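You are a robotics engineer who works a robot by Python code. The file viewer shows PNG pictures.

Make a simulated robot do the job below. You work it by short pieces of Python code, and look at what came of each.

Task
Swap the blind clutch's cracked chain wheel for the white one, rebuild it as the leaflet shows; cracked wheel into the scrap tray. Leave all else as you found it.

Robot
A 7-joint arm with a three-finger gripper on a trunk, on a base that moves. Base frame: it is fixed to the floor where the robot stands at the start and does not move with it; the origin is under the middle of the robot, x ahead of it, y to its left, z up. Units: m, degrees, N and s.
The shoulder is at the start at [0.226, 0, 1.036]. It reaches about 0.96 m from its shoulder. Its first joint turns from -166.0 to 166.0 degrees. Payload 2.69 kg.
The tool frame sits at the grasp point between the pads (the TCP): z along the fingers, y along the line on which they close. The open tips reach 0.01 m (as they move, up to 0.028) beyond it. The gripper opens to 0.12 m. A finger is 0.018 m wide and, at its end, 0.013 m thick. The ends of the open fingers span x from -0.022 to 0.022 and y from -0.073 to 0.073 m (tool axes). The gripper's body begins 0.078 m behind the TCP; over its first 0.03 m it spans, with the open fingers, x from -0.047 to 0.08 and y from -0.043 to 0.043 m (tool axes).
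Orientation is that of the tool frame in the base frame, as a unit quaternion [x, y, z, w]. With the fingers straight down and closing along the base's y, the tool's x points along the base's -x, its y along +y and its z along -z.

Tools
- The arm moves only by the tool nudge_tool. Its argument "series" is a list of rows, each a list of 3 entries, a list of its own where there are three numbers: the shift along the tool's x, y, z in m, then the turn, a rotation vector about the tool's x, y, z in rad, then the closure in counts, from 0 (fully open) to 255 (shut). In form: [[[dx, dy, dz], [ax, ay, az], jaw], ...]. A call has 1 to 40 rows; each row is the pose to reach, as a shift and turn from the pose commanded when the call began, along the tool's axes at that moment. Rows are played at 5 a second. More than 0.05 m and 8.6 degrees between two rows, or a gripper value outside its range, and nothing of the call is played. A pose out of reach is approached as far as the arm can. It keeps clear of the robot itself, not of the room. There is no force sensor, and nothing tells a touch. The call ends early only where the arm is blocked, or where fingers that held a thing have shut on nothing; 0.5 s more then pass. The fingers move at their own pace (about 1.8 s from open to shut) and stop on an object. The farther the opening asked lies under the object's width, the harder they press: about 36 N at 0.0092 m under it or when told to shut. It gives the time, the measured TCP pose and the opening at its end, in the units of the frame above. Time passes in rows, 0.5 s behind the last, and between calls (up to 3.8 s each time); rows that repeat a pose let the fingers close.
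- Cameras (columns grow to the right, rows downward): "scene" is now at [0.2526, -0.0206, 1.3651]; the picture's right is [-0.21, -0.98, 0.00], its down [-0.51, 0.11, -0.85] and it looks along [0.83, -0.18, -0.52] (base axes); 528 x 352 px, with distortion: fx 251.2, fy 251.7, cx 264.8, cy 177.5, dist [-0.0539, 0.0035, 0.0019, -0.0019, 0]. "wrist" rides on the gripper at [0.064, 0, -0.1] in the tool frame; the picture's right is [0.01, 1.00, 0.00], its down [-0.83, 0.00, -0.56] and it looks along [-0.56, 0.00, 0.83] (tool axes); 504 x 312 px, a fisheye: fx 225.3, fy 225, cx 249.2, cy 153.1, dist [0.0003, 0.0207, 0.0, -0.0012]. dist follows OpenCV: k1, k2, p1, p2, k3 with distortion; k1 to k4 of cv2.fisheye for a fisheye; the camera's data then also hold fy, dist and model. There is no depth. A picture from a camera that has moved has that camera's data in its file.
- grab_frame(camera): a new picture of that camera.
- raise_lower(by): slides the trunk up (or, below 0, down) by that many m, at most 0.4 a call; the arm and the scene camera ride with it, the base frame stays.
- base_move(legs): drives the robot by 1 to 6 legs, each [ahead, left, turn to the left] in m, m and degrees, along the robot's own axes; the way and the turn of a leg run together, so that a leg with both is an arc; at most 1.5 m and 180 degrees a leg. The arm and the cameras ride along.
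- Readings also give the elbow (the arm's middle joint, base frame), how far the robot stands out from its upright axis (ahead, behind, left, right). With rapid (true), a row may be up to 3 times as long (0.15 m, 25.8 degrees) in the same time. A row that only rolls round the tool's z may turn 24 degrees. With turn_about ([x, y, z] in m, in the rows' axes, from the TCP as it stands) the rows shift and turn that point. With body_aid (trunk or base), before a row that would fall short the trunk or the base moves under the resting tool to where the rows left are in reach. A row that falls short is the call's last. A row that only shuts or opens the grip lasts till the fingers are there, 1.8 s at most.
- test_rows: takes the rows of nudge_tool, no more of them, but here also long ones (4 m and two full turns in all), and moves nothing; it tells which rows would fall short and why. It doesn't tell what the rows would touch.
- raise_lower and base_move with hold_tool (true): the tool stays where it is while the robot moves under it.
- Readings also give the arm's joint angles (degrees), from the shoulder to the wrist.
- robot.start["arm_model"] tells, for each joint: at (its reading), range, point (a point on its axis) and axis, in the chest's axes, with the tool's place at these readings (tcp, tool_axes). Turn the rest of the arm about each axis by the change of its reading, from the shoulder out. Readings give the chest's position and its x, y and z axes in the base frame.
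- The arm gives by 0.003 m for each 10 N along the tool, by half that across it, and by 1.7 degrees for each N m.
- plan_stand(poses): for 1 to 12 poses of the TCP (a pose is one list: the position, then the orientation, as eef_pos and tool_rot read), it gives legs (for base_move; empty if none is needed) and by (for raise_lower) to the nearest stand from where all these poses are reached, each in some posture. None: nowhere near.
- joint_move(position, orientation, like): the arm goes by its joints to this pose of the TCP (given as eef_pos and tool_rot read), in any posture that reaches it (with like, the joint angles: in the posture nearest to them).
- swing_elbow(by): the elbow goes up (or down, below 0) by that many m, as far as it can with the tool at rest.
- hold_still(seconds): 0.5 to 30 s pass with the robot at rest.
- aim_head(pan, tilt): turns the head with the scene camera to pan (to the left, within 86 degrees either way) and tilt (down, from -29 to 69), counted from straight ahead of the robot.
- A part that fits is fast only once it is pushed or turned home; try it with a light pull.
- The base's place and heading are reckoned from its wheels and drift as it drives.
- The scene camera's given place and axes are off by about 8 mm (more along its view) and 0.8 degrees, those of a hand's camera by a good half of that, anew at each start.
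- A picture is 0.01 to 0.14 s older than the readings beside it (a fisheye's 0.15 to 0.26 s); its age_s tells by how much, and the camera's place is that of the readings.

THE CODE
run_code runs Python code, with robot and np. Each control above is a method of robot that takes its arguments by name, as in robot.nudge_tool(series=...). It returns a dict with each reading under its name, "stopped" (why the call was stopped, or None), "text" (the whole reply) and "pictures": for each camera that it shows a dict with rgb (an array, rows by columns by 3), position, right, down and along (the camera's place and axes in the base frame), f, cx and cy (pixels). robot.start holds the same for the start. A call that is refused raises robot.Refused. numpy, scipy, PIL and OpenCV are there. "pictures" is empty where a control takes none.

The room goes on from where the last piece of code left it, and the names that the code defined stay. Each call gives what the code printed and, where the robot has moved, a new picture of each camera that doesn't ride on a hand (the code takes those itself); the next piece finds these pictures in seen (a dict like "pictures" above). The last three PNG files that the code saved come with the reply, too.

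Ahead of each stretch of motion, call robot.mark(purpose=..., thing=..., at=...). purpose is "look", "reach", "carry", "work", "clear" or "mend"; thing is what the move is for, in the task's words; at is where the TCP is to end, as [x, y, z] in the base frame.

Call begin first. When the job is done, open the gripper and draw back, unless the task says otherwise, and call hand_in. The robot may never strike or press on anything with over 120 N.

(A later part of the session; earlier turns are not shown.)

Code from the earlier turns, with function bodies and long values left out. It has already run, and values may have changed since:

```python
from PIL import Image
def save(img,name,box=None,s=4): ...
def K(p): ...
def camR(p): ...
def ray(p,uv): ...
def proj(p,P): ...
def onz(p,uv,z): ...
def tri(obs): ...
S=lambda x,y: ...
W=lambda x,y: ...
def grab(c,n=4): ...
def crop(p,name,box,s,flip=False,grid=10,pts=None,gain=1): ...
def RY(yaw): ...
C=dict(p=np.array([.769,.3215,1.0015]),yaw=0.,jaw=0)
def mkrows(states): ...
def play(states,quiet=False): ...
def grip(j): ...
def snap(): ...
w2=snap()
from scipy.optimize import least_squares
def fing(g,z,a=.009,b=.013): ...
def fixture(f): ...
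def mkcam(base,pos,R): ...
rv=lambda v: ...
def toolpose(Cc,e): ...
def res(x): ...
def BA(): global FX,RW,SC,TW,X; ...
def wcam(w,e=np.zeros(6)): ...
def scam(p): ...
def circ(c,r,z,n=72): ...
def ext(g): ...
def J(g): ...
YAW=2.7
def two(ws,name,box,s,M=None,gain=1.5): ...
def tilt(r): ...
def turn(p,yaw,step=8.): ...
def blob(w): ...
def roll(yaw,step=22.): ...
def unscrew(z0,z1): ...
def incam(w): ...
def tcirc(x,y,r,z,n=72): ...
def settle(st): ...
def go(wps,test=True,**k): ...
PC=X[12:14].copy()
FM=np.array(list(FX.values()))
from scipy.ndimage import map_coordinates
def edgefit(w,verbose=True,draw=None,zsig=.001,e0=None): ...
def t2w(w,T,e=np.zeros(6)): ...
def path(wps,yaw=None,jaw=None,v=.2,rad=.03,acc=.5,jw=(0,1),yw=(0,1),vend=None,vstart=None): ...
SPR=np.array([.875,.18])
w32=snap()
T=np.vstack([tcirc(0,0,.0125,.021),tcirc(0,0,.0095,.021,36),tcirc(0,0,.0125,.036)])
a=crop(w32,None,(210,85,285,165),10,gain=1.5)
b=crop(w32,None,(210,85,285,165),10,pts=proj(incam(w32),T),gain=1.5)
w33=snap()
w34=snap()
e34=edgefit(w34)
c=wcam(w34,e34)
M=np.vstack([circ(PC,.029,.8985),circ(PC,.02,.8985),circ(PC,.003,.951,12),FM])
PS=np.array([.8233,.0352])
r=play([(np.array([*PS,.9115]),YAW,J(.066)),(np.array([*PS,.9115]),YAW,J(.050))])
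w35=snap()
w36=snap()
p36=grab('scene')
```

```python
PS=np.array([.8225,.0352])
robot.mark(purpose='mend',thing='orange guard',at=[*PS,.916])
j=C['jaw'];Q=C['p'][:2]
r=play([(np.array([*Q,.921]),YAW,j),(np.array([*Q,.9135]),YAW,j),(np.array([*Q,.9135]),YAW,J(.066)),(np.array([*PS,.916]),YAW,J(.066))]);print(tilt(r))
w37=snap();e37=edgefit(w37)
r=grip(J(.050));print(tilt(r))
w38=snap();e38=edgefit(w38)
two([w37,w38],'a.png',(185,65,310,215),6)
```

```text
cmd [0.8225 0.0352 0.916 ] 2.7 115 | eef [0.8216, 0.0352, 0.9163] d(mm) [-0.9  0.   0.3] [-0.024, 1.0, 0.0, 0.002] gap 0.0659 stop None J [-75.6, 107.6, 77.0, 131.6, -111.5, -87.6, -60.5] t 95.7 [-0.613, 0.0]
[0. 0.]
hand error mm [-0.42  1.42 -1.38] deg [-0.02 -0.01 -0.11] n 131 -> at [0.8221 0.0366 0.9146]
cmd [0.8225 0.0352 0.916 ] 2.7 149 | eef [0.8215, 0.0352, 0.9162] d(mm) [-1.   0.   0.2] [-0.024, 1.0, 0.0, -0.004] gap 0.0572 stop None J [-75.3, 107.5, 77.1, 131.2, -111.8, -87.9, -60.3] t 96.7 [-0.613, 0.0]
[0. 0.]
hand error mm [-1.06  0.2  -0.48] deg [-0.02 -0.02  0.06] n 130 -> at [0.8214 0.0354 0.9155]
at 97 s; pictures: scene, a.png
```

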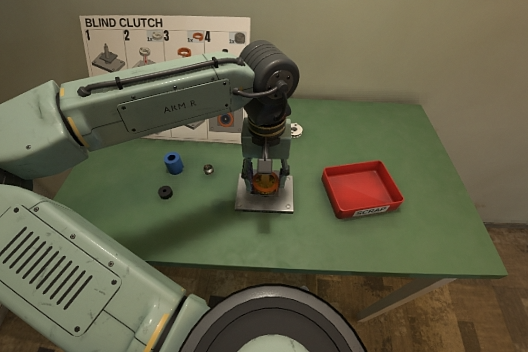

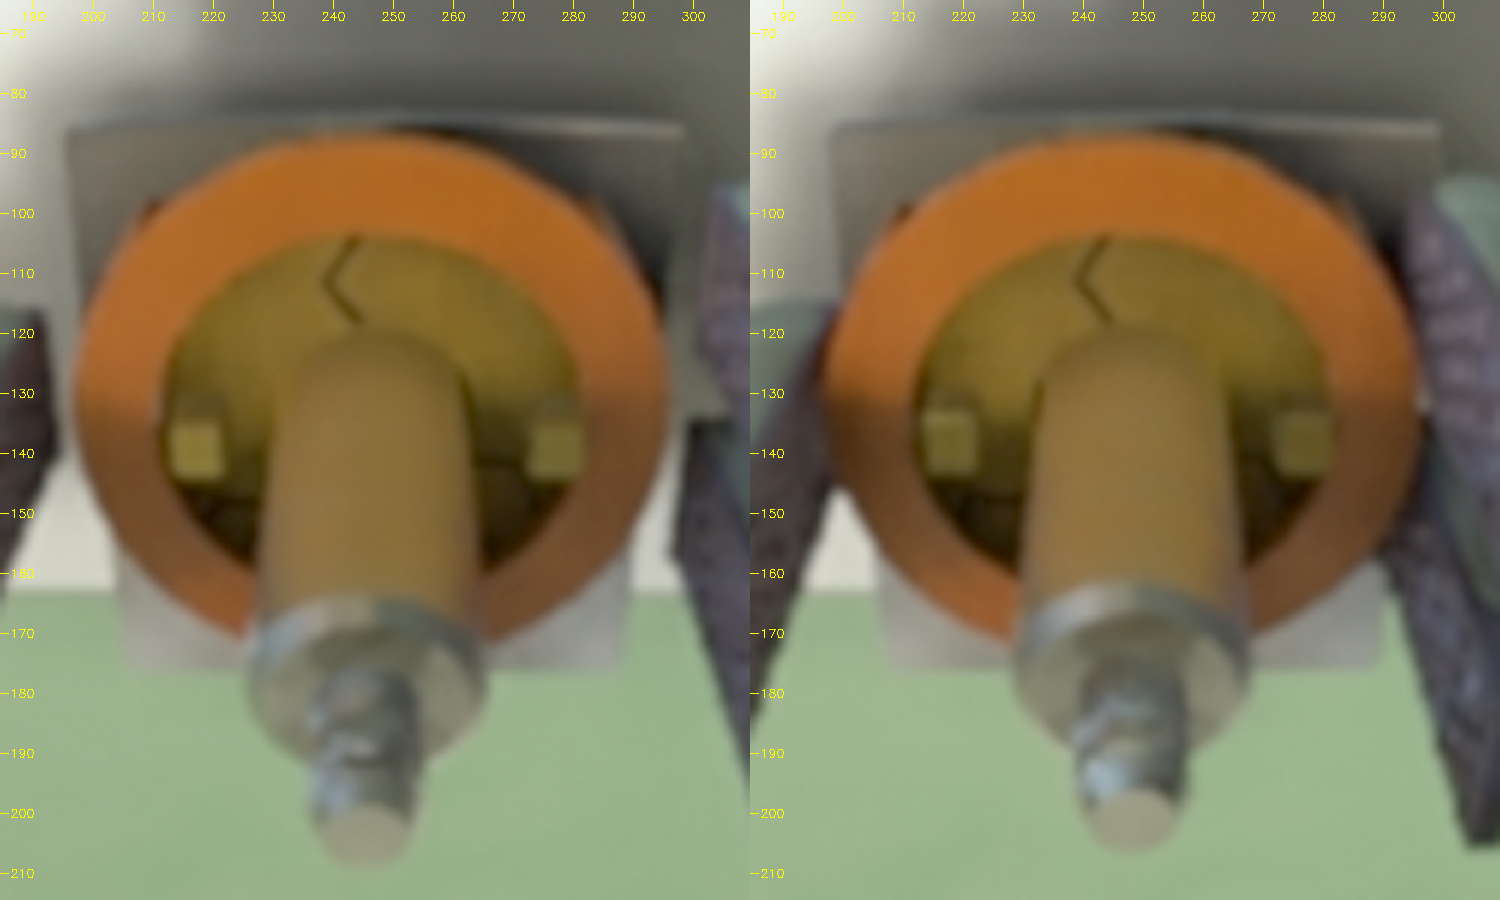

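```python
robot.mark(purpose='carry',thing='orange guard',at=[*PS,.923])
go([[*PS,.923]],v=.02)
w39=snap();e39=edgefit(w39)
two([w38,w39],'a.png',(185,65,310,215),6)
```

```text
cmd [0.8225 0.0352 0.923 ] 2.7 149 | eef [0.8225, 0.0353, 0.9232] d(mm) [0.  0.1 0.2] [-0.024, 1.0, 0.0, -0.003] gap 0.0572 stop None J [-75.5, 107.8, 76.1, 130.8, -112.7, -88.6, -60.0] t 97.6 [-0.613, 0.0]
tilt [0. 0.]
hand error mm [-0.99  1.35 -1.86] deg [-0.03 -0.01 -0.11] n 120 -> at [0.8215 0.0365 0.9211]
at 98 s; pictures: scene, a.png
```

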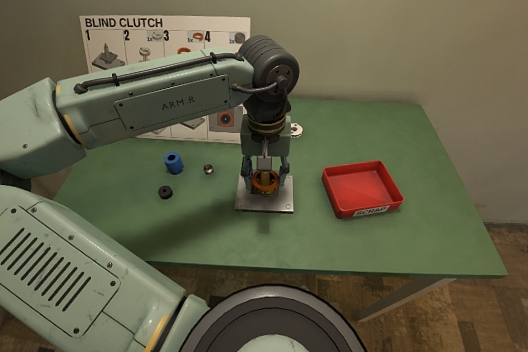

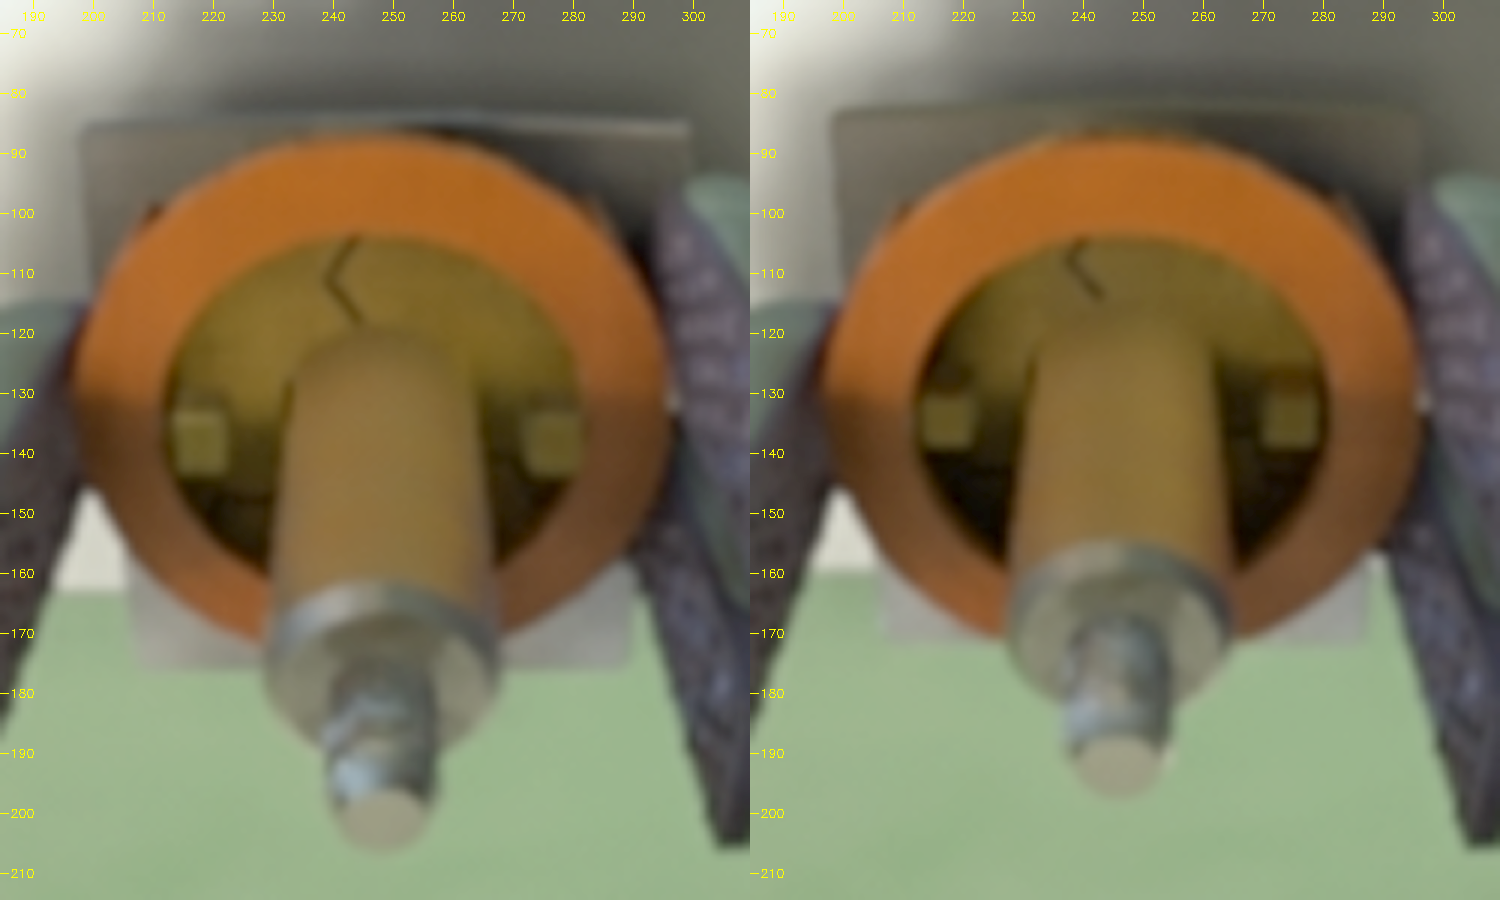

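```python
GRD=np.array([.785,.178])
robot.mark(purpose='carry',thing='orange guard',at=[*GRD,.880])
go([[*PS,1.015],[*GRD,1.015],[*GRD,.880]],rad=[(.022,.04),.07],vstart=(.018,.035),vend=(.008,.03))
w40=snap();p40=grab('scene')
crop(w40,'a.png',(175,65,320,215),6,gain=1.5)
crop(p40,'b.png',(235,150,295,205),16,gain=1.3);
```

```text
cmd [0.785 0.178 0.88 ] 2.7 149 | eef [0.7841, 0.1769, 0.8819] d(mm) [-0.9 -1.1  1.9] [-0.024, 1.0, 0.0, -0.003] gap 0.0572 stop None J [-97.4, 98.4, 79.5, 131.4, -103.5, -92.4, -37.9] t 101.0 [-0.613, 0.0]
tilt [-1.  0.]
at 101 s; pictures: scene, a.png, b.png
```

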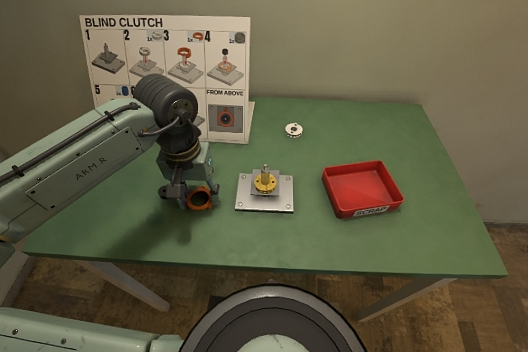

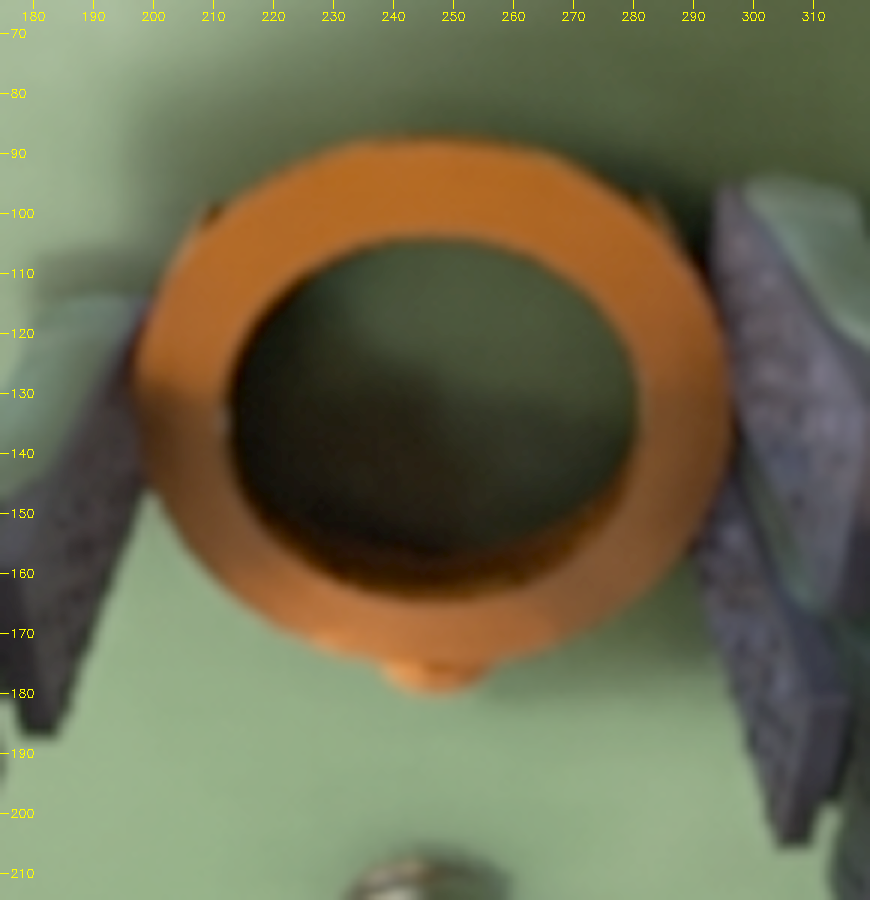

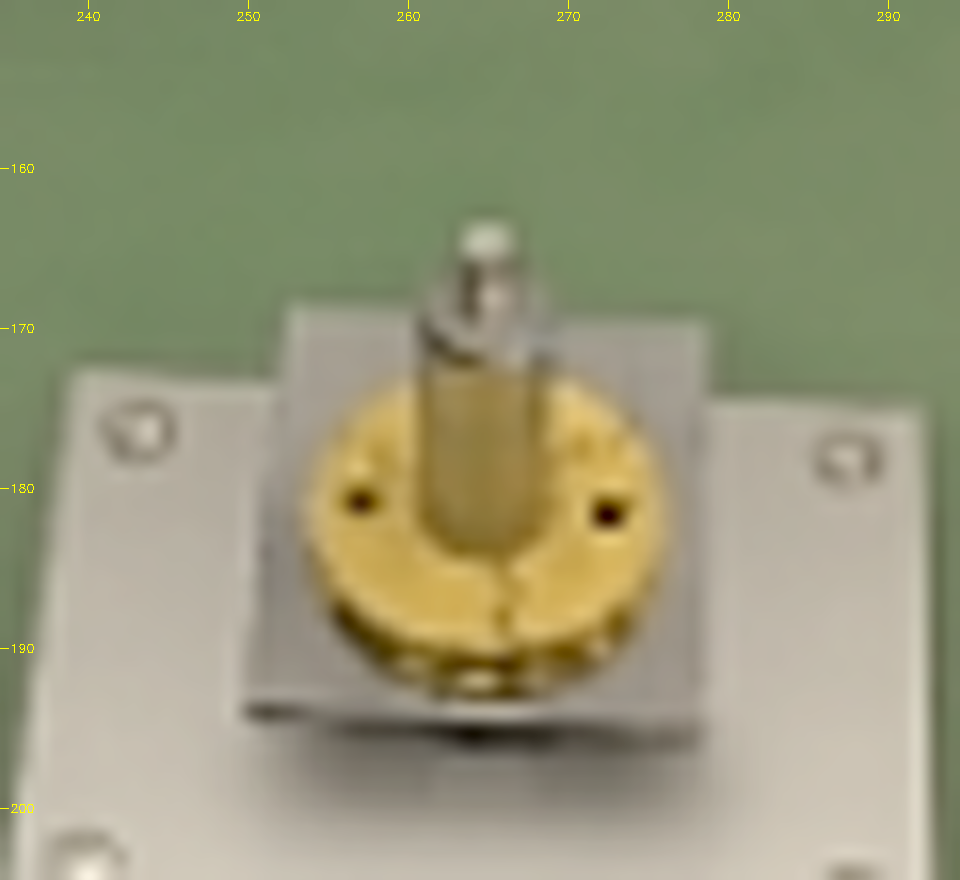

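```python
robot.mark(purpose='clear',thing='orange guard',at=[*GRD,.880])
r=grip(J(.069));w41=snap()
PS=np.array([.8227,.0353])
robot.mark(purpose='reach',thing='cracked chain wheel',at=[*PS,.9145])
go([[*GRD,1.0],[*PS,1.005],[*PS,.9145]],jaw=J(.064),jw=(.25,1),rad=[.06,.025],vend=(.015,.05))
w42=snap();e42=edgefit(w42);c=wcam(w42,e42)
M=np.vstack([circ(PC,.025,.895),circ(PC,.003,.951,12),FM])
crop(c,'a.png',(160,60,335,210),7,pts=proj(c,M),gain=1.5)
two([w40,w41],'b.png',(185,75,310,195),6)
```

```text
cmd [0.785 0.178 0.88 ] 2.7 108 | eef [0.7844, 0.1771, 0.8801] d(mm) [-0.6 -0.9  0.1] [-0.024, 1.0, -0.001, -0.002] gap 0.0694 stop None J [-97.4, 98.4, 79.7, 131.5, -103.3, -92.3, -38.0] t 101.8 [-0.613, 0.0]
cmd [0.8227 0.0353 0.9145] 2.7 119 | eef [0.8238, 0.034, 0.9153] d(mm) [ 1.1 -1.3  0.8] [-0.024, 1.0, -0.001, -0.002] gap 0.0646 stop None J [-75.3, 106.9, 76.9, 131.2, -111.4, -88.5, -60.4] t 104.8 [-0.613, 0.0]
tilt [0. 0.]
hand error mm [-0.42  1.03 -0.02] deg [-0.04  0.    0.1 ] n 171 -> at [0.8223 0.0363 0.9145]
at 105 s; pictures: scene, a.png, b.png
```

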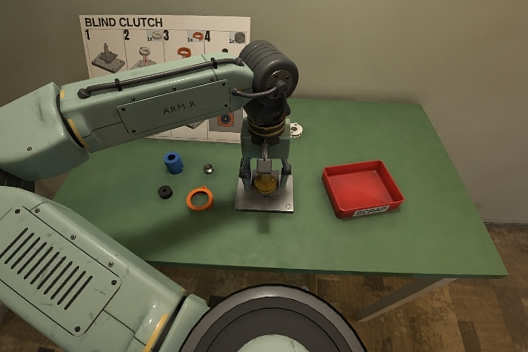

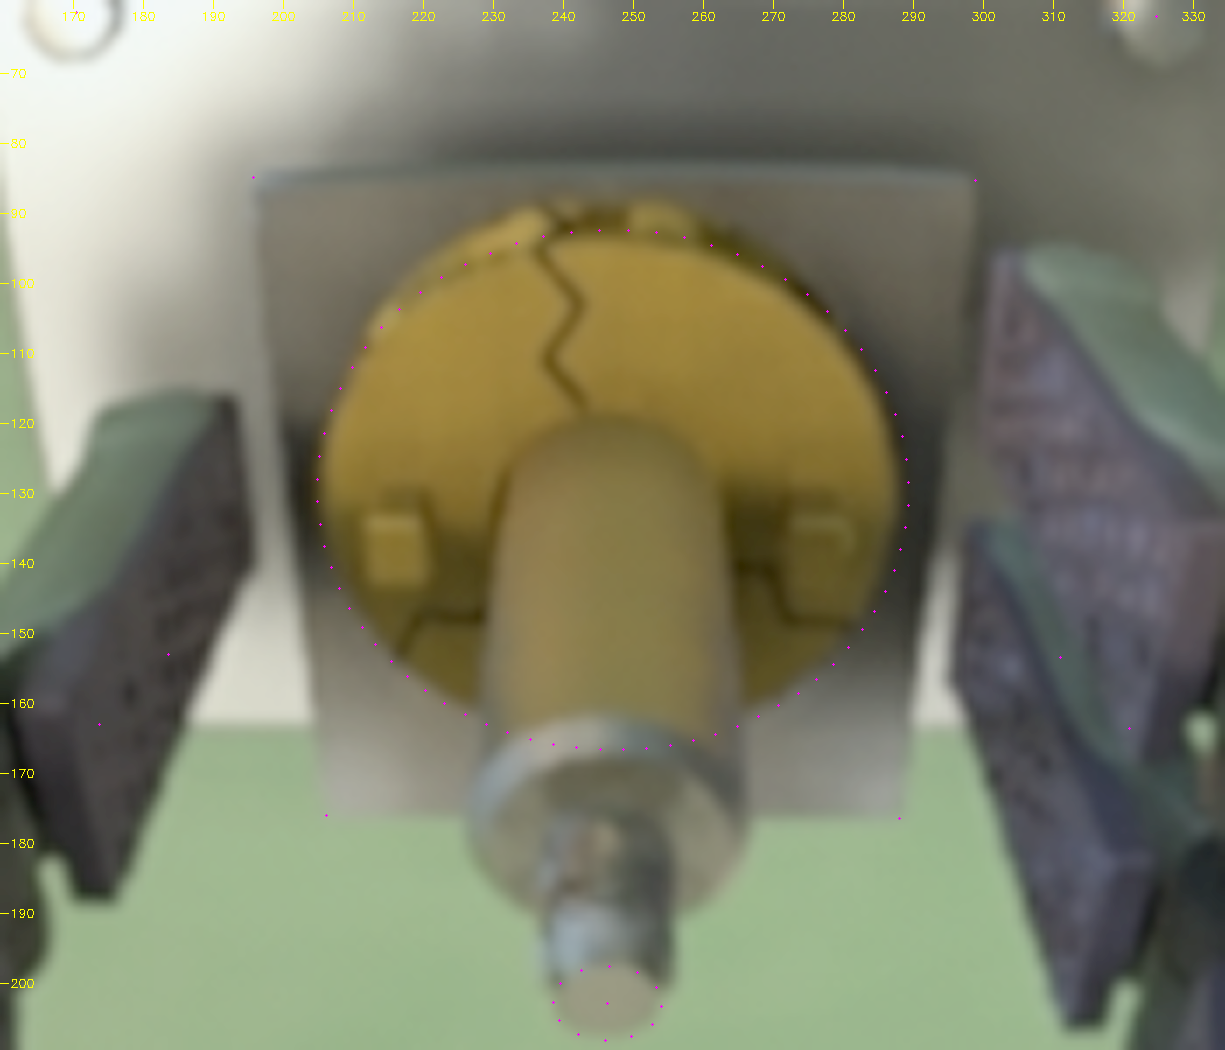

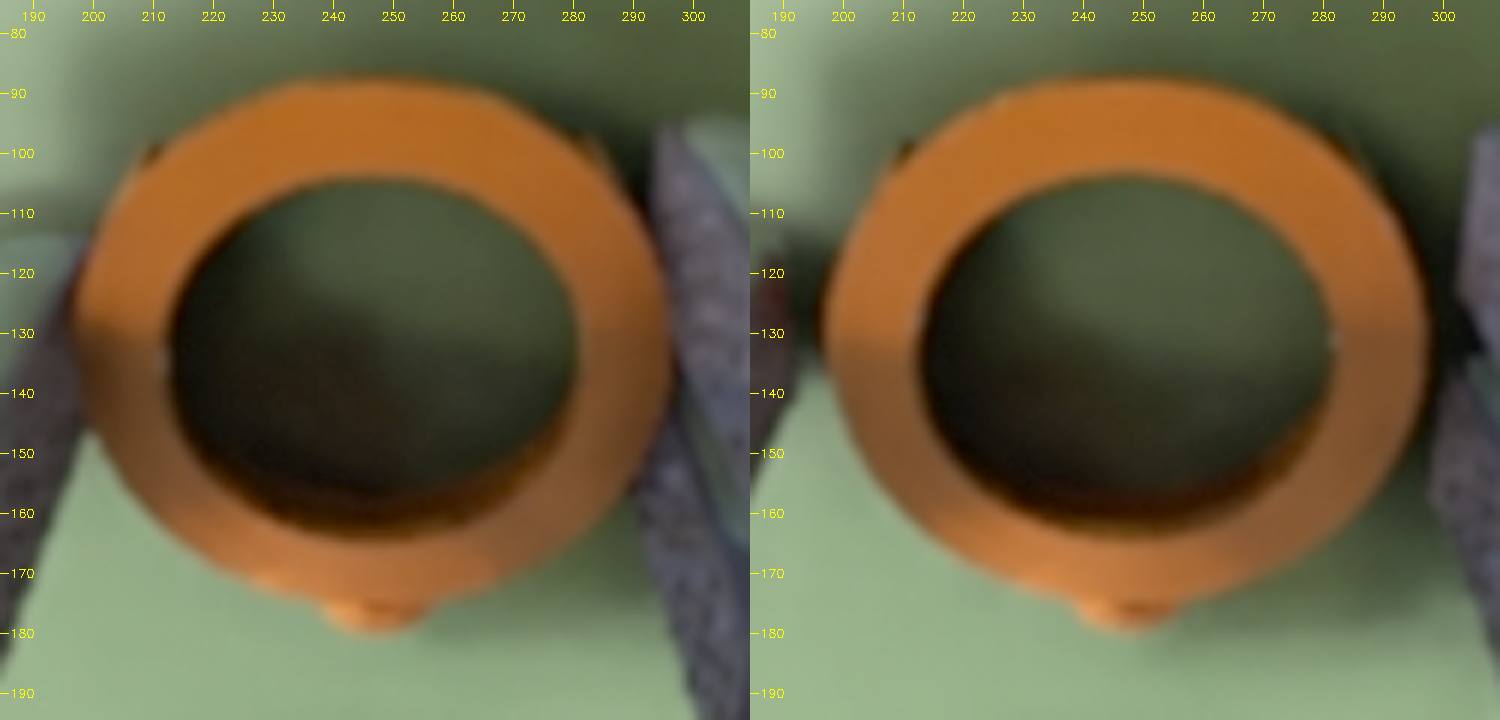

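```python
r=grip(J(.042));print(tilt(r));w43=snap();e43=edgefit(w43)
assert r['finger_gap']<.053
robot.mark(purpose='carry',thing='cracked chain wheel',at=[*PS,.922])
go([[*PS,.922]],v=.02)
w44=snap();e44=edgefit(w44)
two([w43,w44],'a.png',(185,65,310,215),6)
```

```text
cmd [0.8227 0.0353 0.9145] 2.7 166 | eef [0.8238, 0.034, 0.9151] d(mm) [ 1.1 -1.3  0.6] [-0.024, 1.0, -0.001, -0.002] gap 0.0472 stop None J [-75.3, 106.9, 76.9, 131.2, -111.4, -88.5, -60.4] t 106.0 [-0.613, 0.0]
[0. 0.]
hand error mm [-0.36  0.93 -0.07] deg [-0.02  0.01  0.09] n 149 -> at [0.8223 0.0362 0.9144]
cmd [0.8227 0.0353 0.922 ] 2.7 166 | eef [0.823, 0.0355, 0.9237] d(mm) [0.3 0.2 1.7] [-0.024, 1.0, -0.001, -0.002] gap 0.0472 stop None J [-75.3, 107.2, 75.8, 130.6, -112.4, -89.2, -60.2] t 107.1 [-0.613, 0.0]
tilt [0. 0.]
hand error mm [ 0.23  0.8  -0.08] deg [-0.04  0.02  0.  ] n 153 -> at [0.8229 0.0361 0.9219]
at 107 s; pictures: scene, a.png
```

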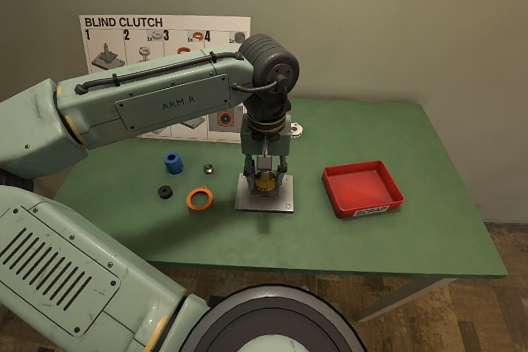

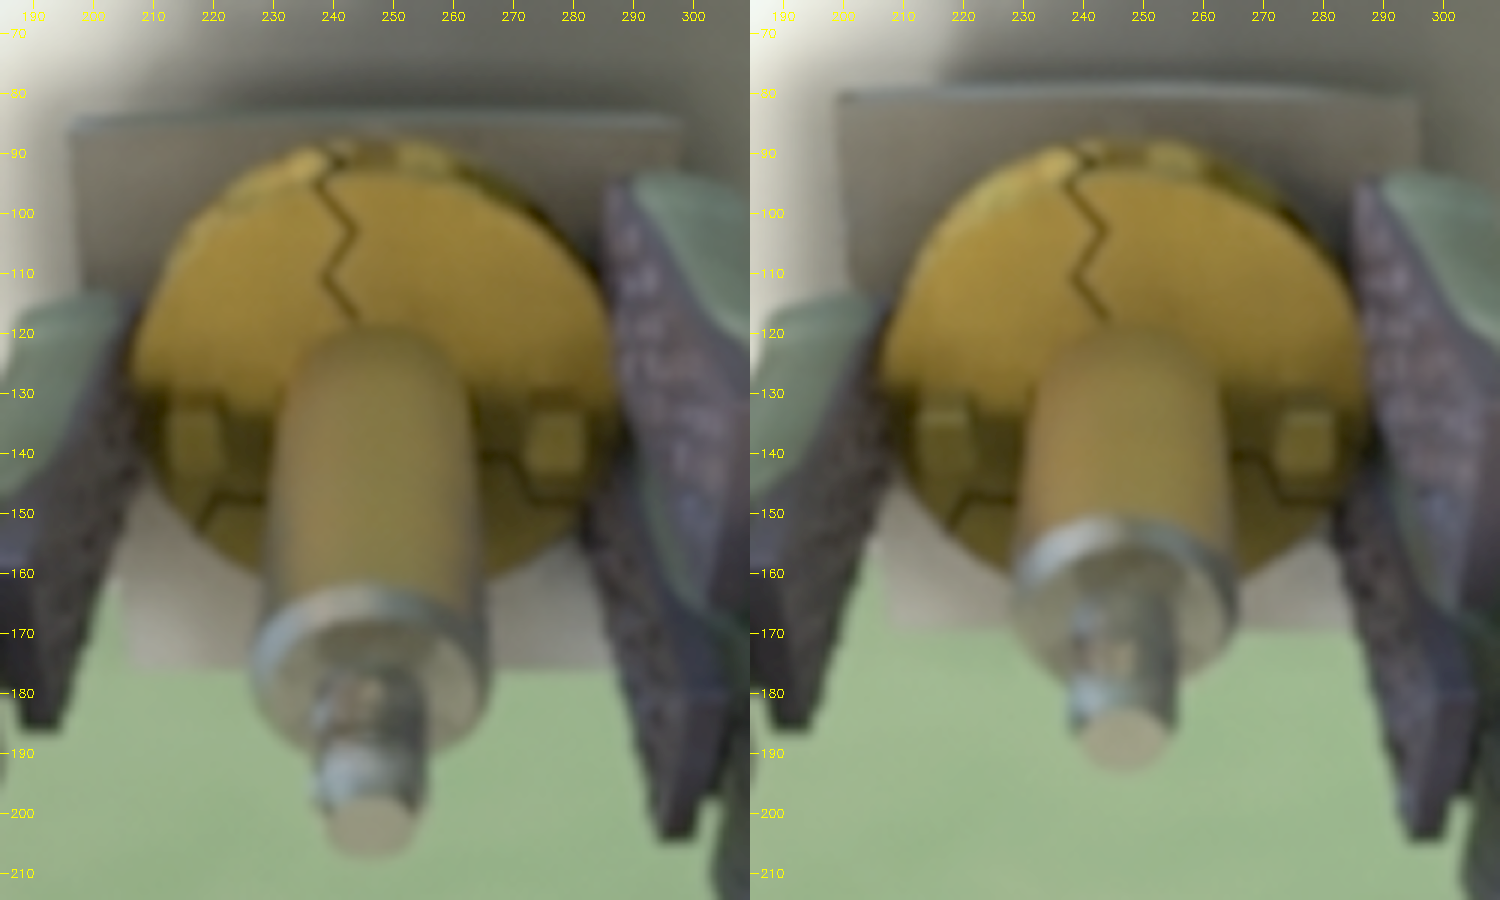

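```python
TR=onz(SC,[(324,168),(380,161),(404,198),(341,212)],.885);print(TR,TR.mean(0))
TC=TR.mean(0)[:2]
robot.mark(purpose='carry',thing='cracked chain wheel',at=[*TC,.93])
go([[*PS,1.015],[*TC,1.015],[*TC,.93]],yaw=14,yw=(.3,.85),rad=[(.022,.04),.07],vstart=(.052,.04))
w45=snap();p45=grab('scene');c=wcam(w45)
crop(w45,'a.png',(90,10,410,250),4,gain=1.3,pts=proj(c,TR),grid=20)
crop(w45,'b.png',(195,80,300,175),9,gain=1.5);
```

```text
[[ 0.8822 -0.0971  0.885 ]
 [ 0.9186 -0.2348  0.885 ]
 [ 0.8156 -0.2685  0.885 ]
 [ 0.7676 -0.1267  0.885 ]] [ 0.846  -0.1818  0.885 ]
cmd [ 0.846  -0.1818  0.93  ] 14.0 166 | eef [0.8468, -0.1824, 0.9281] d(mm) [ 0.8 -0.6 -1.9] [-0.121, 0.993, 0.001, 0.0] gap 0.0472 stop None J [-35.9, 107.3, 79.4, 118.8, -110.1, -90.6, -98.6] t 111.1 [-0.613, 0.0]
tilt [0. 0.]
at 111 s; pictures: scene, a.png, b.png
```

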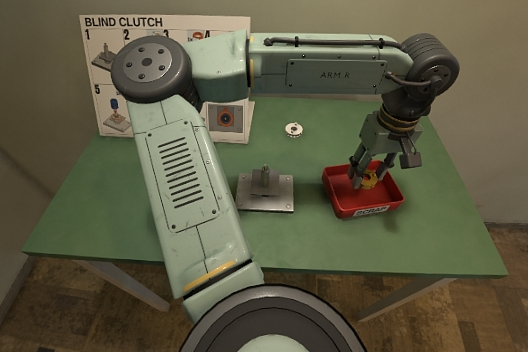

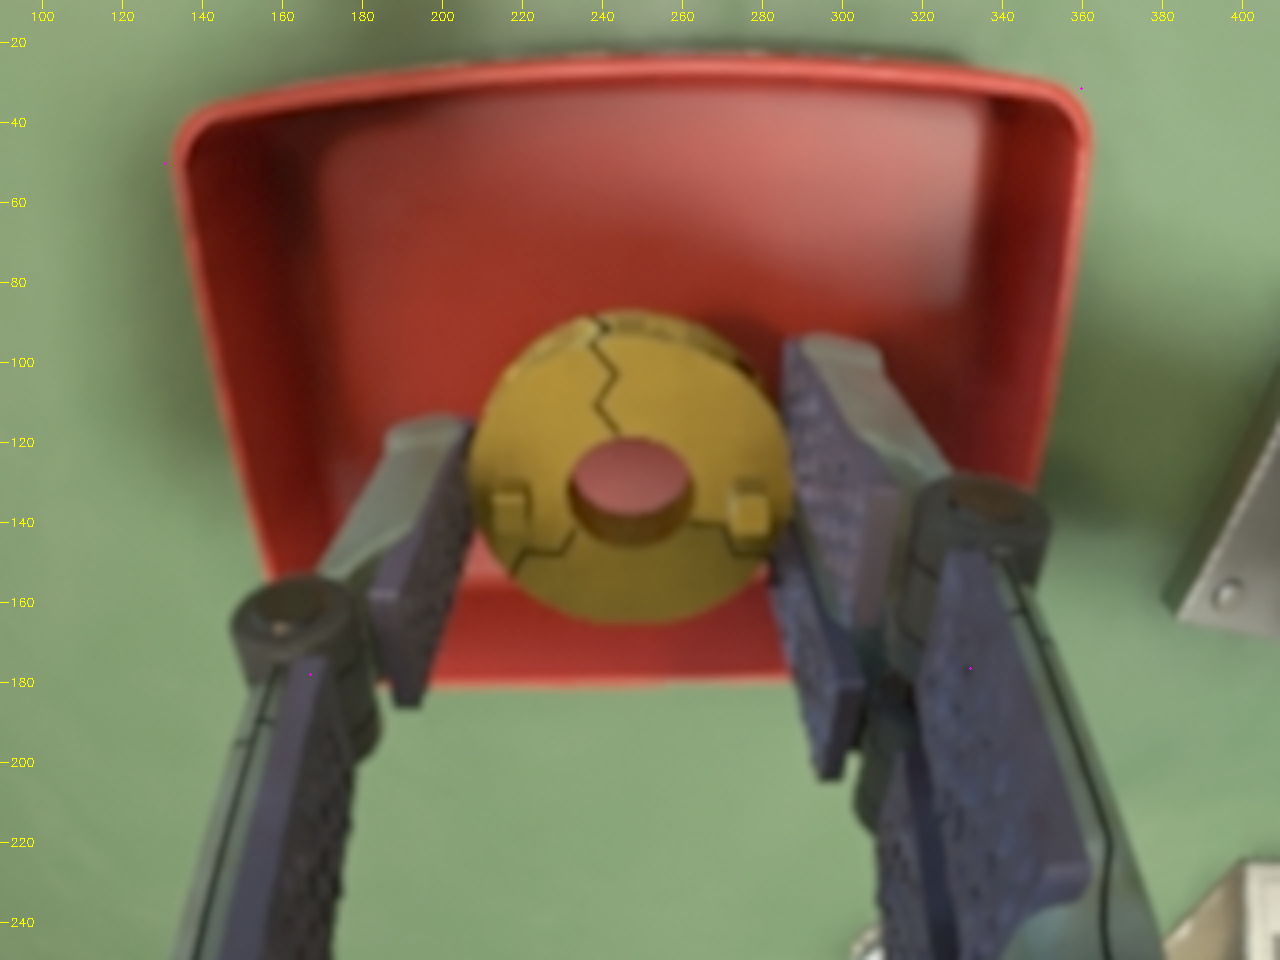

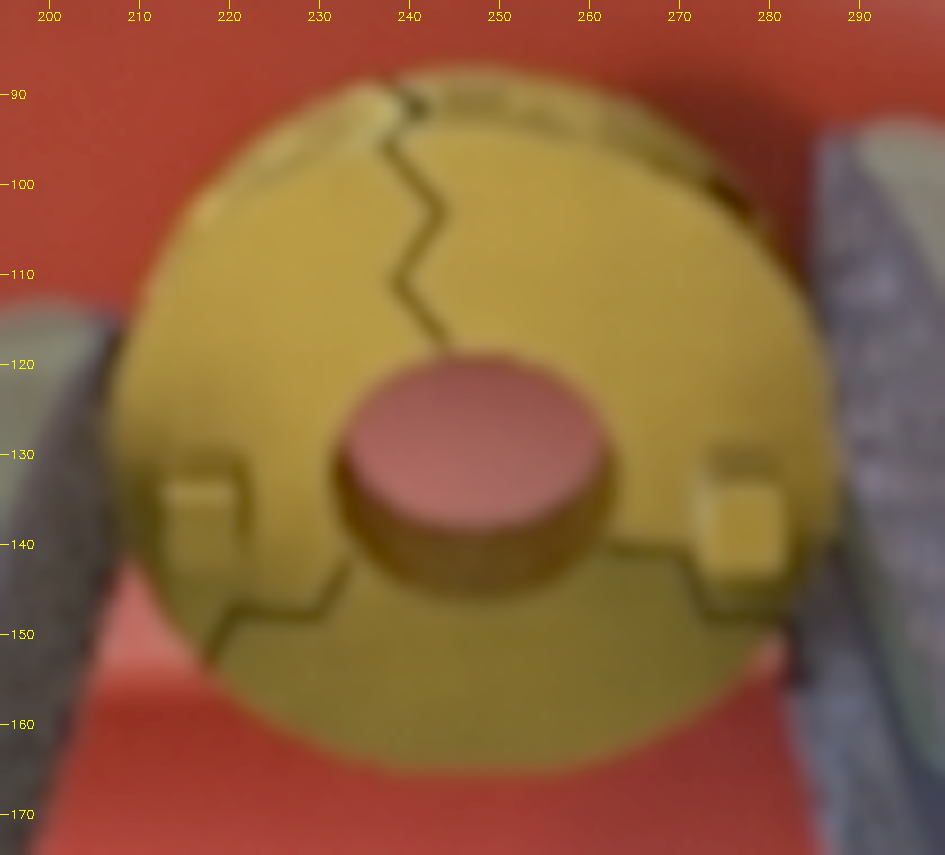

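```python
c2=wcam(w2,X[33:39])
WW=(onz(c2,(212.4,207.2),.8594)[0]+onz(SC,(293.4,128.6),.8594)[0])/2;print(onz(c2,(212.4,207.2),.8594),onz(SC,(293.4,128.6),.8594))
ang=[]
for cam,uv in((c2,[(214.2,201.3),(210.6,213.8)]),(SC,[(291.5,131.8),(295.2,124.5)])):
    a,b=onz(cam,uv,.863);d=b-a;ang.append(np.degrees(np.arctan2(d[1],d[0])));print(ang[-1],np.linalg.norm(d))
YW=round(np.mean(ang)+90,1)
robot.mark(purpose='carry',thing='cracked chain wheel',at=[*TC,.8825])
go([[*TC,.8825]],v=.1,vend=(.008,.03));w46=snap()
robot.mark(purpose='clear',thing='cracked chain wheel',at=[*TC,.8825])
grip(J(.064));w47=snap()
robot.mark(purpose='reach',thing='white chain wheel',at=[*WW[:2],.91])
go([[*TC,.975],[*WW[:2],.975],[*WW[:2],.91]],yaw=YW,yw=(.15,.9),rad=[(.04,.06),(.06,.05)])
w48=snap();c=wcam(w48)
two([w46,w47],'b.png',(185,75,310,195),5)
crop(w48,'a.png',(190,65,305,165),9,pts=proj(c,np.vstack([circ(WW,.0243,.8594),circ(WW,.0093,.8594,36)])));
```

```text
[[ 1.0389 -0.0245  0.8594]] [[ 1.04   -0.0242  0.8594]]
-16.706756498821342 0.03321482768898073
-16.979393181907454 0.032969508548585526
cmd [ 0.846  -0.1818  0.8825] 14.0 166 | eef [0.8468, -0.1816, 0.8827] d(mm) [0.8 0.2 0.2] [-0.121, 0.993, 0.002, 0.0] gap 0.0472 stop None J [-35.6, 104.7, 85.1, 121.3, -105.0, -86.6, -99.8] t 112.6 [-0.613, 0.0]
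tilt [-2.  1.]
cmd [ 0.846  -0.1818  0.8825] 14.0 119 | eef [0.8469, -0.1828, 0.8821] d(mm) [ 0.9 -1.  -0.4] [-0.121, 0.993, 0.002, 0.0] gap 0.0638 stop None J [-35.6, 104.7, 85.2, 121.4, -104.9, -86.5, -99.8] t 113.4 [-0.613, 0.0]
cmd [ 1.0395 -0.0244  0.91  ] 73.2 119 | eef [1.0397, -0.0238, 0.9107] d(mm) [0.2 0.6 0.7] [-0.595, 0.804, 0.0, -0.002] gap 0.0638 stop None J [-42.4, 106.1, 90.6, 87.4, -106.4, -90.1, -118.1] t 116.7 [-0.613, 0.0]
tilt [-1.  0.]
at 117 s; pictures: scene, b.png, a.png
```

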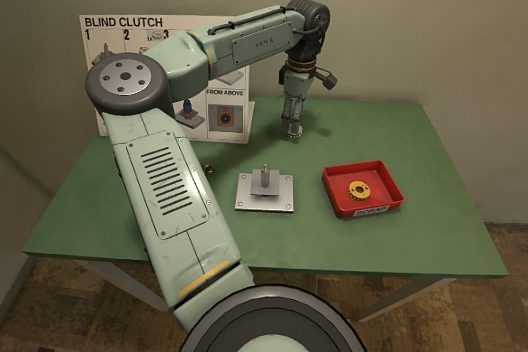

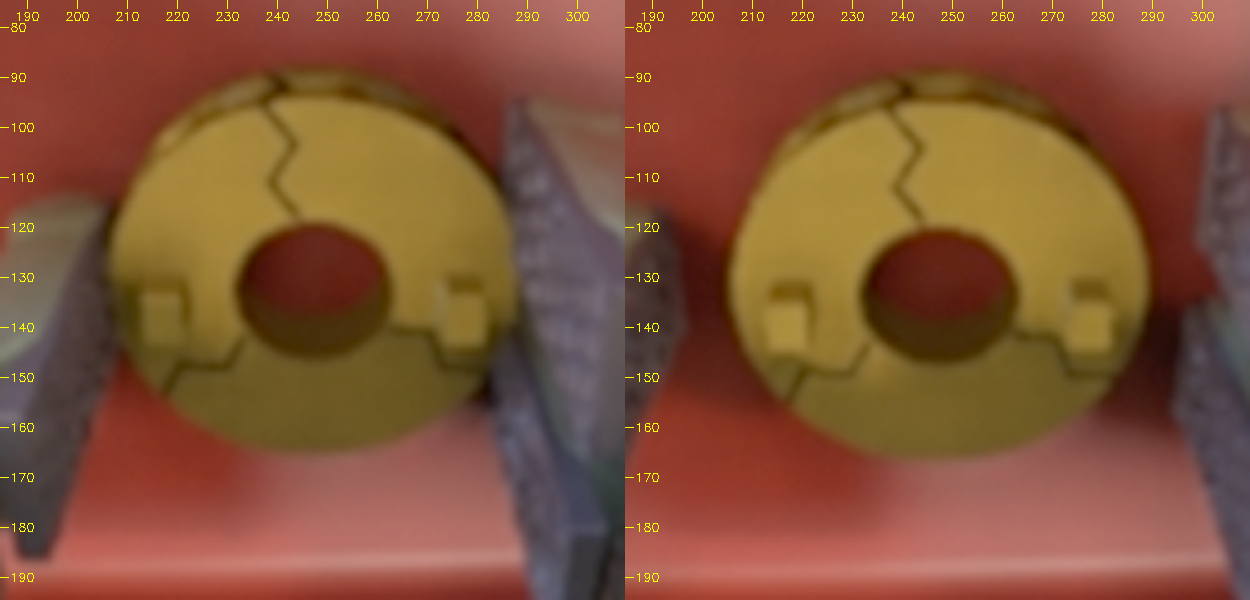

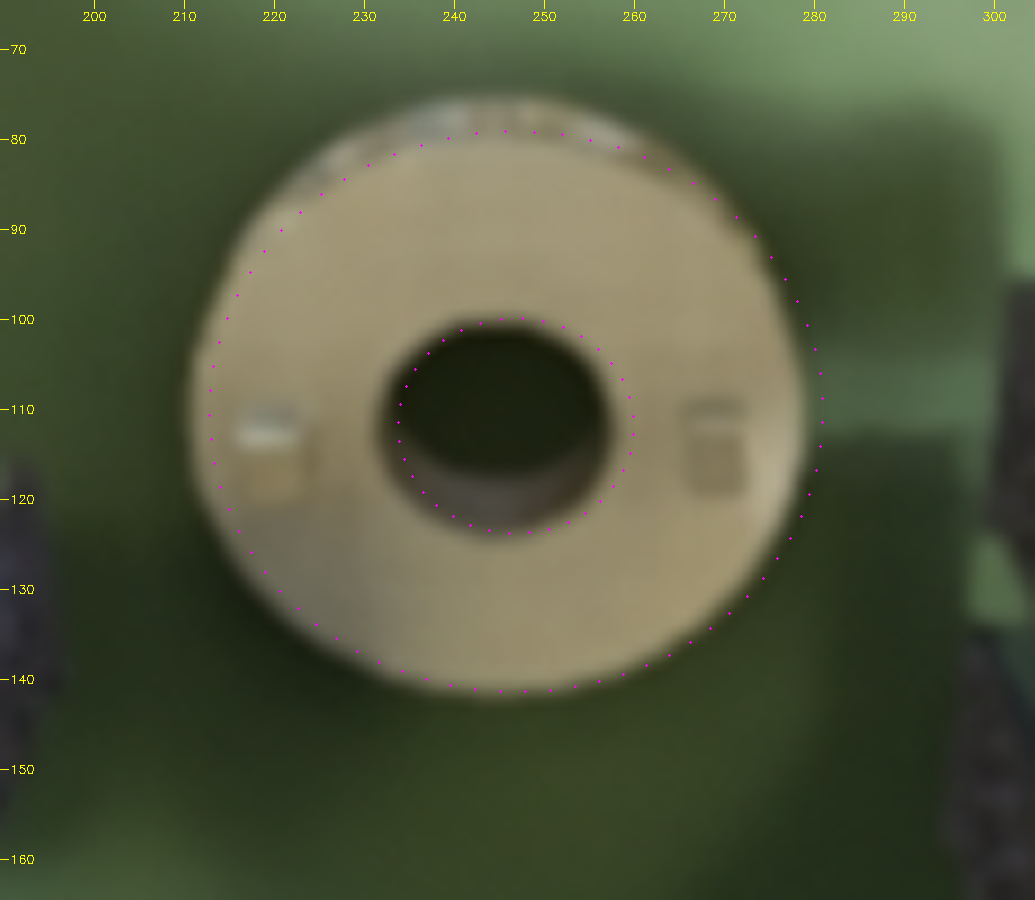

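```python
def fitcirc(w,cam,c0,r,z,rng=3,amin=0,amax=360,thr=12,fitr=False,fitz=False,sign=0):
    img=w['rgb'].astype(float);x=np.array([c0[0],c0[1],r,z],float)
    a=np.radians(np.arange(0,360,3.) if amin==0 and amax==360 else np.concatenate([np.arange(p,q,3.) for p,q in zip(np.atleast_1d(amin),np.atleast_1d(amax))]))
    N=np.c_[np.cos(a),np.sin(a),0*a];D=np.c_[-np.sin(a),np.cos(a),0*a]
    pts=lambda x:np.array([x[0],x[1],x[3]])+x[2]*N
    for rg in(rng,2,1.5):
        uv=proj(cam,pts(x));t=proj(cam,pts(x)+D*1e-4)-uv;t/=np.linalg.norm(t,axis=1)[:,None];n=np.c_[t[:,1],-t[:,0]]
        s=np.arange(-rg,rg+.01,.1);S=uv[:,None]+n[:,None]*s[None,:,None]
        def smp(im,off): Q=S+n[:,None]*off;return map_coordinates(im,[Q[...,1],Q[...,0]],order=3,mode='nearest')
        G=np.sqrt(sum((smp(img[...,k],.8)-smp(img[...,k],-.8))**2 for k in range(3)));i=G.argmax(1);ar=np.arange(len(i));Q=S[ar,i]
        ok=(i>0)&(i<len(s)-1)&(G[ar,i]>thr)
        def f(x):
            e=((proj(cam,pts(x))-Q)*n).sum(1)[ok]/.3
            return np.r_[np.sign(e)*np.sqrt(np.log1p(e*e)),(x[2]-r)/(.01 if fitr else 1e-6),(x[3]-z)/(.01 if fitz else 1e-6)]
        x=least_squares(f,x,x_scale=.001).x
    return x,int(ok.sum())
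print('old wheel in hand',fitcirc(w45,incam(w45),(0,0),.0243,.0196,fitr=True),fitcirc(w45,incam(w45),(0,0),.0093,.0196,fitr=True))
o=fitcirc(w48,c,WW,.0243,.8594,fitr=True);h=fitcirc(w48,c,WW,.0093,.8594,fitr=True);print(o,h)
a,b=onz(c,[(219.2,112.9),(268.8,111.9)],.8664);d=b-a;print(np.degrees(np.arctan2(d[1],d[0]))-90)
a,b=onz(wcam(w45),[(216.8,133.2),(276.8,133.2)],.93-.0126);d2=b-a;print(np.degrees(np.arctan2(d2[1],d2[0]))-90-14)
YW=np.degrees(np.arctan2(d[1],d[0]))-90+.2
WP=h[0][:2]
robot.mark(purpose='reach',thing='white chain wheel',at=[*WP,.879])
go([[*WP,.895],[*WP,.879]],yaw=YW,yw=(0,.6),v=.06)
w49=snap();print(fitcirc(w49,incam(w45),(0,0),.0093,.0196,fitr=True),fitcirc(w49,incam(w45),(0,0),.0243,.0196,fitr=True))
two([w45,w49],'a.png',(195,80,300,175),7)
```

```text
old wheel in hand (array([0.    , 0.0005, 0.0242, 0.0196]), 103) (array([0.    , 0.0004, 0.0094, 0.0196]), 119)
(array([ 1.0411, -0.0245,  0.0243,  0.8594]), 110) (array([ 1.0411, -0.0245,  0.0093,  0.8594]), 120)
74.41463064306427
0.0577126498489946
cmd [ 1.0411 -0.0245  0.879 ] 74.61 119 | eef [1.0415, -0.0253, 0.8796] d(mm) [ 0.4 -0.8  0.6] [-0.605, 0.796, -0.001, -0.002] gap 0.0638 stop None J [-42.2, 104.3, 93.3, 88.4, -104.7, -87.3, -120.1] t 117.9 [-0.613, 0.0]
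tilt [0. 0.]
(array([-0.0002,  0.0006,  0.0093,  0.0196]), 120) (array([-0.0002,  0.0006,  0.0241,  0.0196]), 117)
at 118 s; pictures: scene, a.png
```

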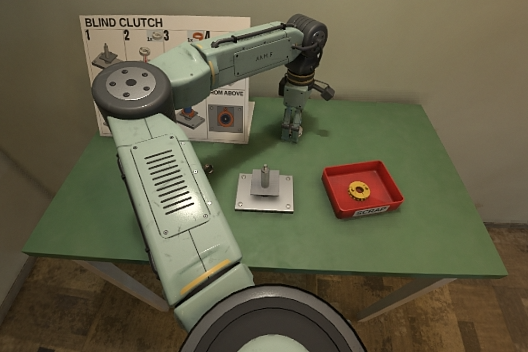

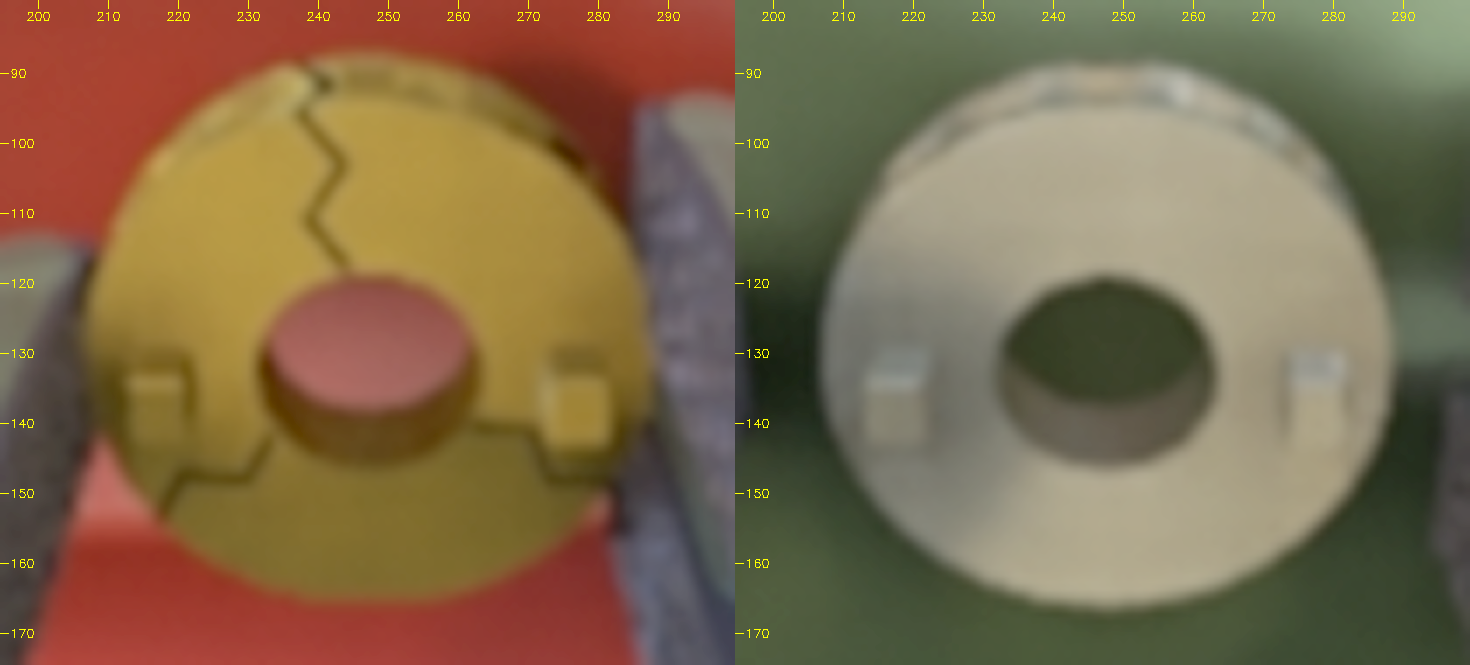

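```python
r=grip(J(.041));print(tilt(r));assert .044<r['finger_gap']<.051
robot.mark(purpose='carry',thing='white chain wheel',at=[*PS,.976])
go([[*WP,1.015],[*PS,1.015],[*PS,.976]],yaw=YAW,yw=(.1,.85),rad=[.1,(.04,.02)],vend=(.012,.04))
w50=snap();e50=edgefit(w50);c=wcam(w50,e50)
h=fitcirc(w50,incam(w45),(0,0),.0093,.0196,fitr=True);print(h,fitcirc(w50,incam(w45),(0,0),.0243,.0196,fitr=True))
print('hole at',t2w(w50,[[*h[0][:2],.032]],e50),'post',PC)
M=np.vstack([circ(PC,.008,.938,36),circ(PC,.003,.951,12),FM])
crop(c,'a.png',(195,70,300,175),9,pts=proj(c,M),gain=1.3);
```

```text
cmd [ 1.0411 -0.0245  0.879 ] 74.61 168 | eef [1.0415, -0.0252, 0.8795] d(mm) [ 0.4 -0.7  0.5] [-0.605, 0.796, -0.001, -0.002] gap 0.0469 stop None J [-42.2, 104.3, 93.3, 88.4, -104.7, -87.3, -120.1] t 119.1 [-0.613, 0.0]
[0. 0.]
cmd [0.8227 0.0353 0.976 ] 2.7 168 | eef [0.8236, 0.0353, 0.9762] d(mm) [0.9 0.  0.2] [-0.023, 1.0, -0.001, -0.003] gap 0.0469 stop None J [-73.5, 105.0, 67.0, 126.7, -116.3, -98.5, -61.0] t 123.1 [-0.613, 0.0]
tilt [1. 0.]
hand error mm [-1.11  1.46 -0.38] deg [-0.03  0.01 -0.21] n 154 -> at [0.8216 0.0368 0.9756]
(array([-0.0003,  0.0005,  0.0094,  0.0196]), 120) (array([-0.0003,  0.0005,  0.024 ,  0.0196]), 104)
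hole at [[0.8219 0.0373 0.9436]] post [0.822  0.0366]
at 123 s; pictures: scene, a.png
```

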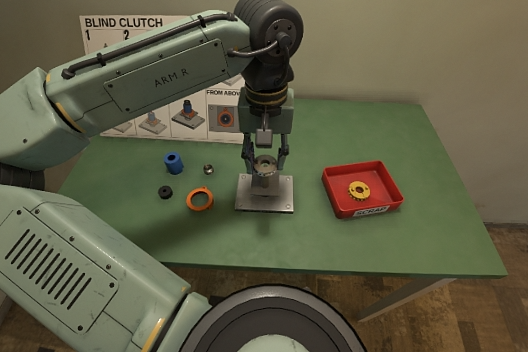

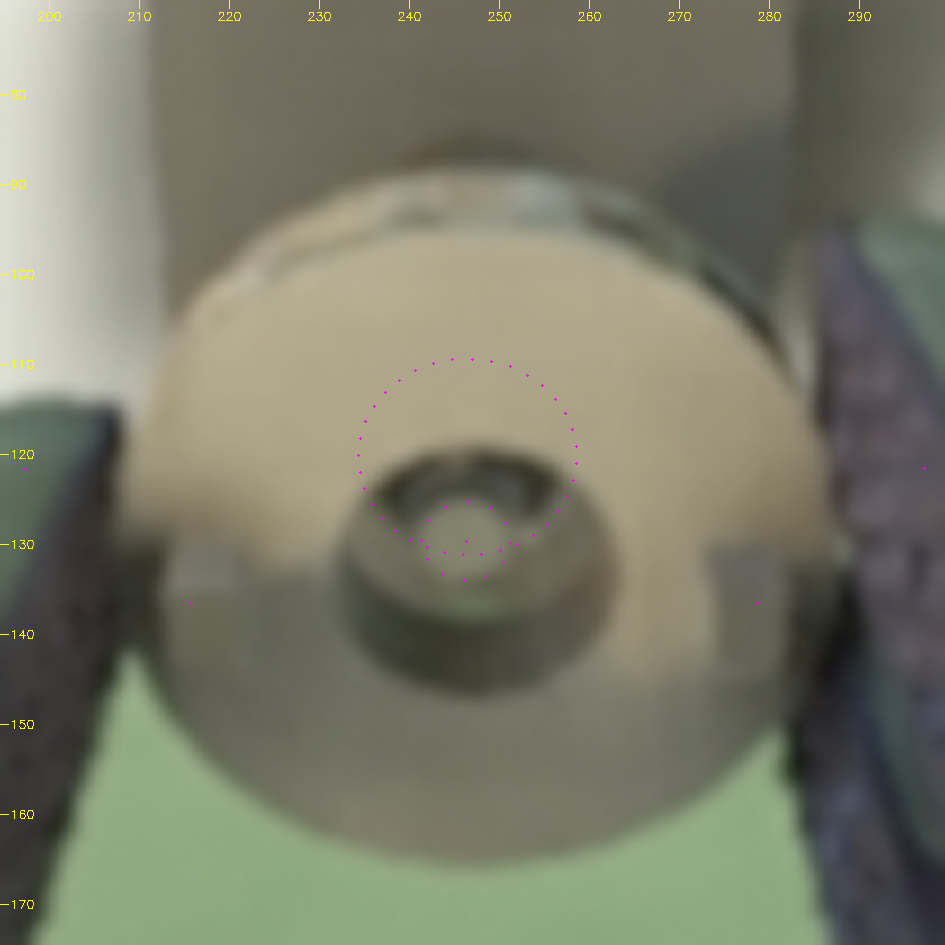

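```python
PS=np.array([.8228,.0347])
robot.mark(purpose='carry',thing='white chain wheel',at=[*PS,.9135])
r=go([[*PS,.973],[*PS,.962]],v=.025,rad=.002)
if r['eef_pos'][2]-.962<.003 and tilt(r)[0]>-5:
    r=go([[*PS,.9135]],v=.04,vend=(.004,.02))
w51=snap();e51=edgefit(w51)
two([w43,w51],'a.png',(185,65,310,215),6)
```

```text
cmd [0.8228 0.0347 0.962 ] 2.7 168 | eef [0.8214, 0.0344, 0.9644] d(mm) [-1.4 -0.3  2.4] [-0.022, 1.0, 0.0, 0.0] gap 0.0469 stop None J [-73.6, 104.1, 68.4, 128.1, -114.6, -97.5, -61.6] t 124.2 [-0.613, 0.0]
tilt [0. 0.]
cmd [0.8228 0.0347 0.9135] 2.7 168 | eef [0.8229, 0.0359, 0.915] d(mm) [0.1 1.2 1.5] [-0.022, 1.0, 0.0, 0.001] gap 0.0469 stop None J [-73.9, 101.3, 74.7, 131.4, -108.6, -93.7, -62.4] t 126.1 [-0.613, 0.0]
tilt [-2.  1.]
hand error mm [-0.44  1.36  2.24] deg [-0.01 -0.   -0.14] n 150 -> at [0.8224 0.0361 0.9157]
at 126 s; pictures: scene, a.png
```

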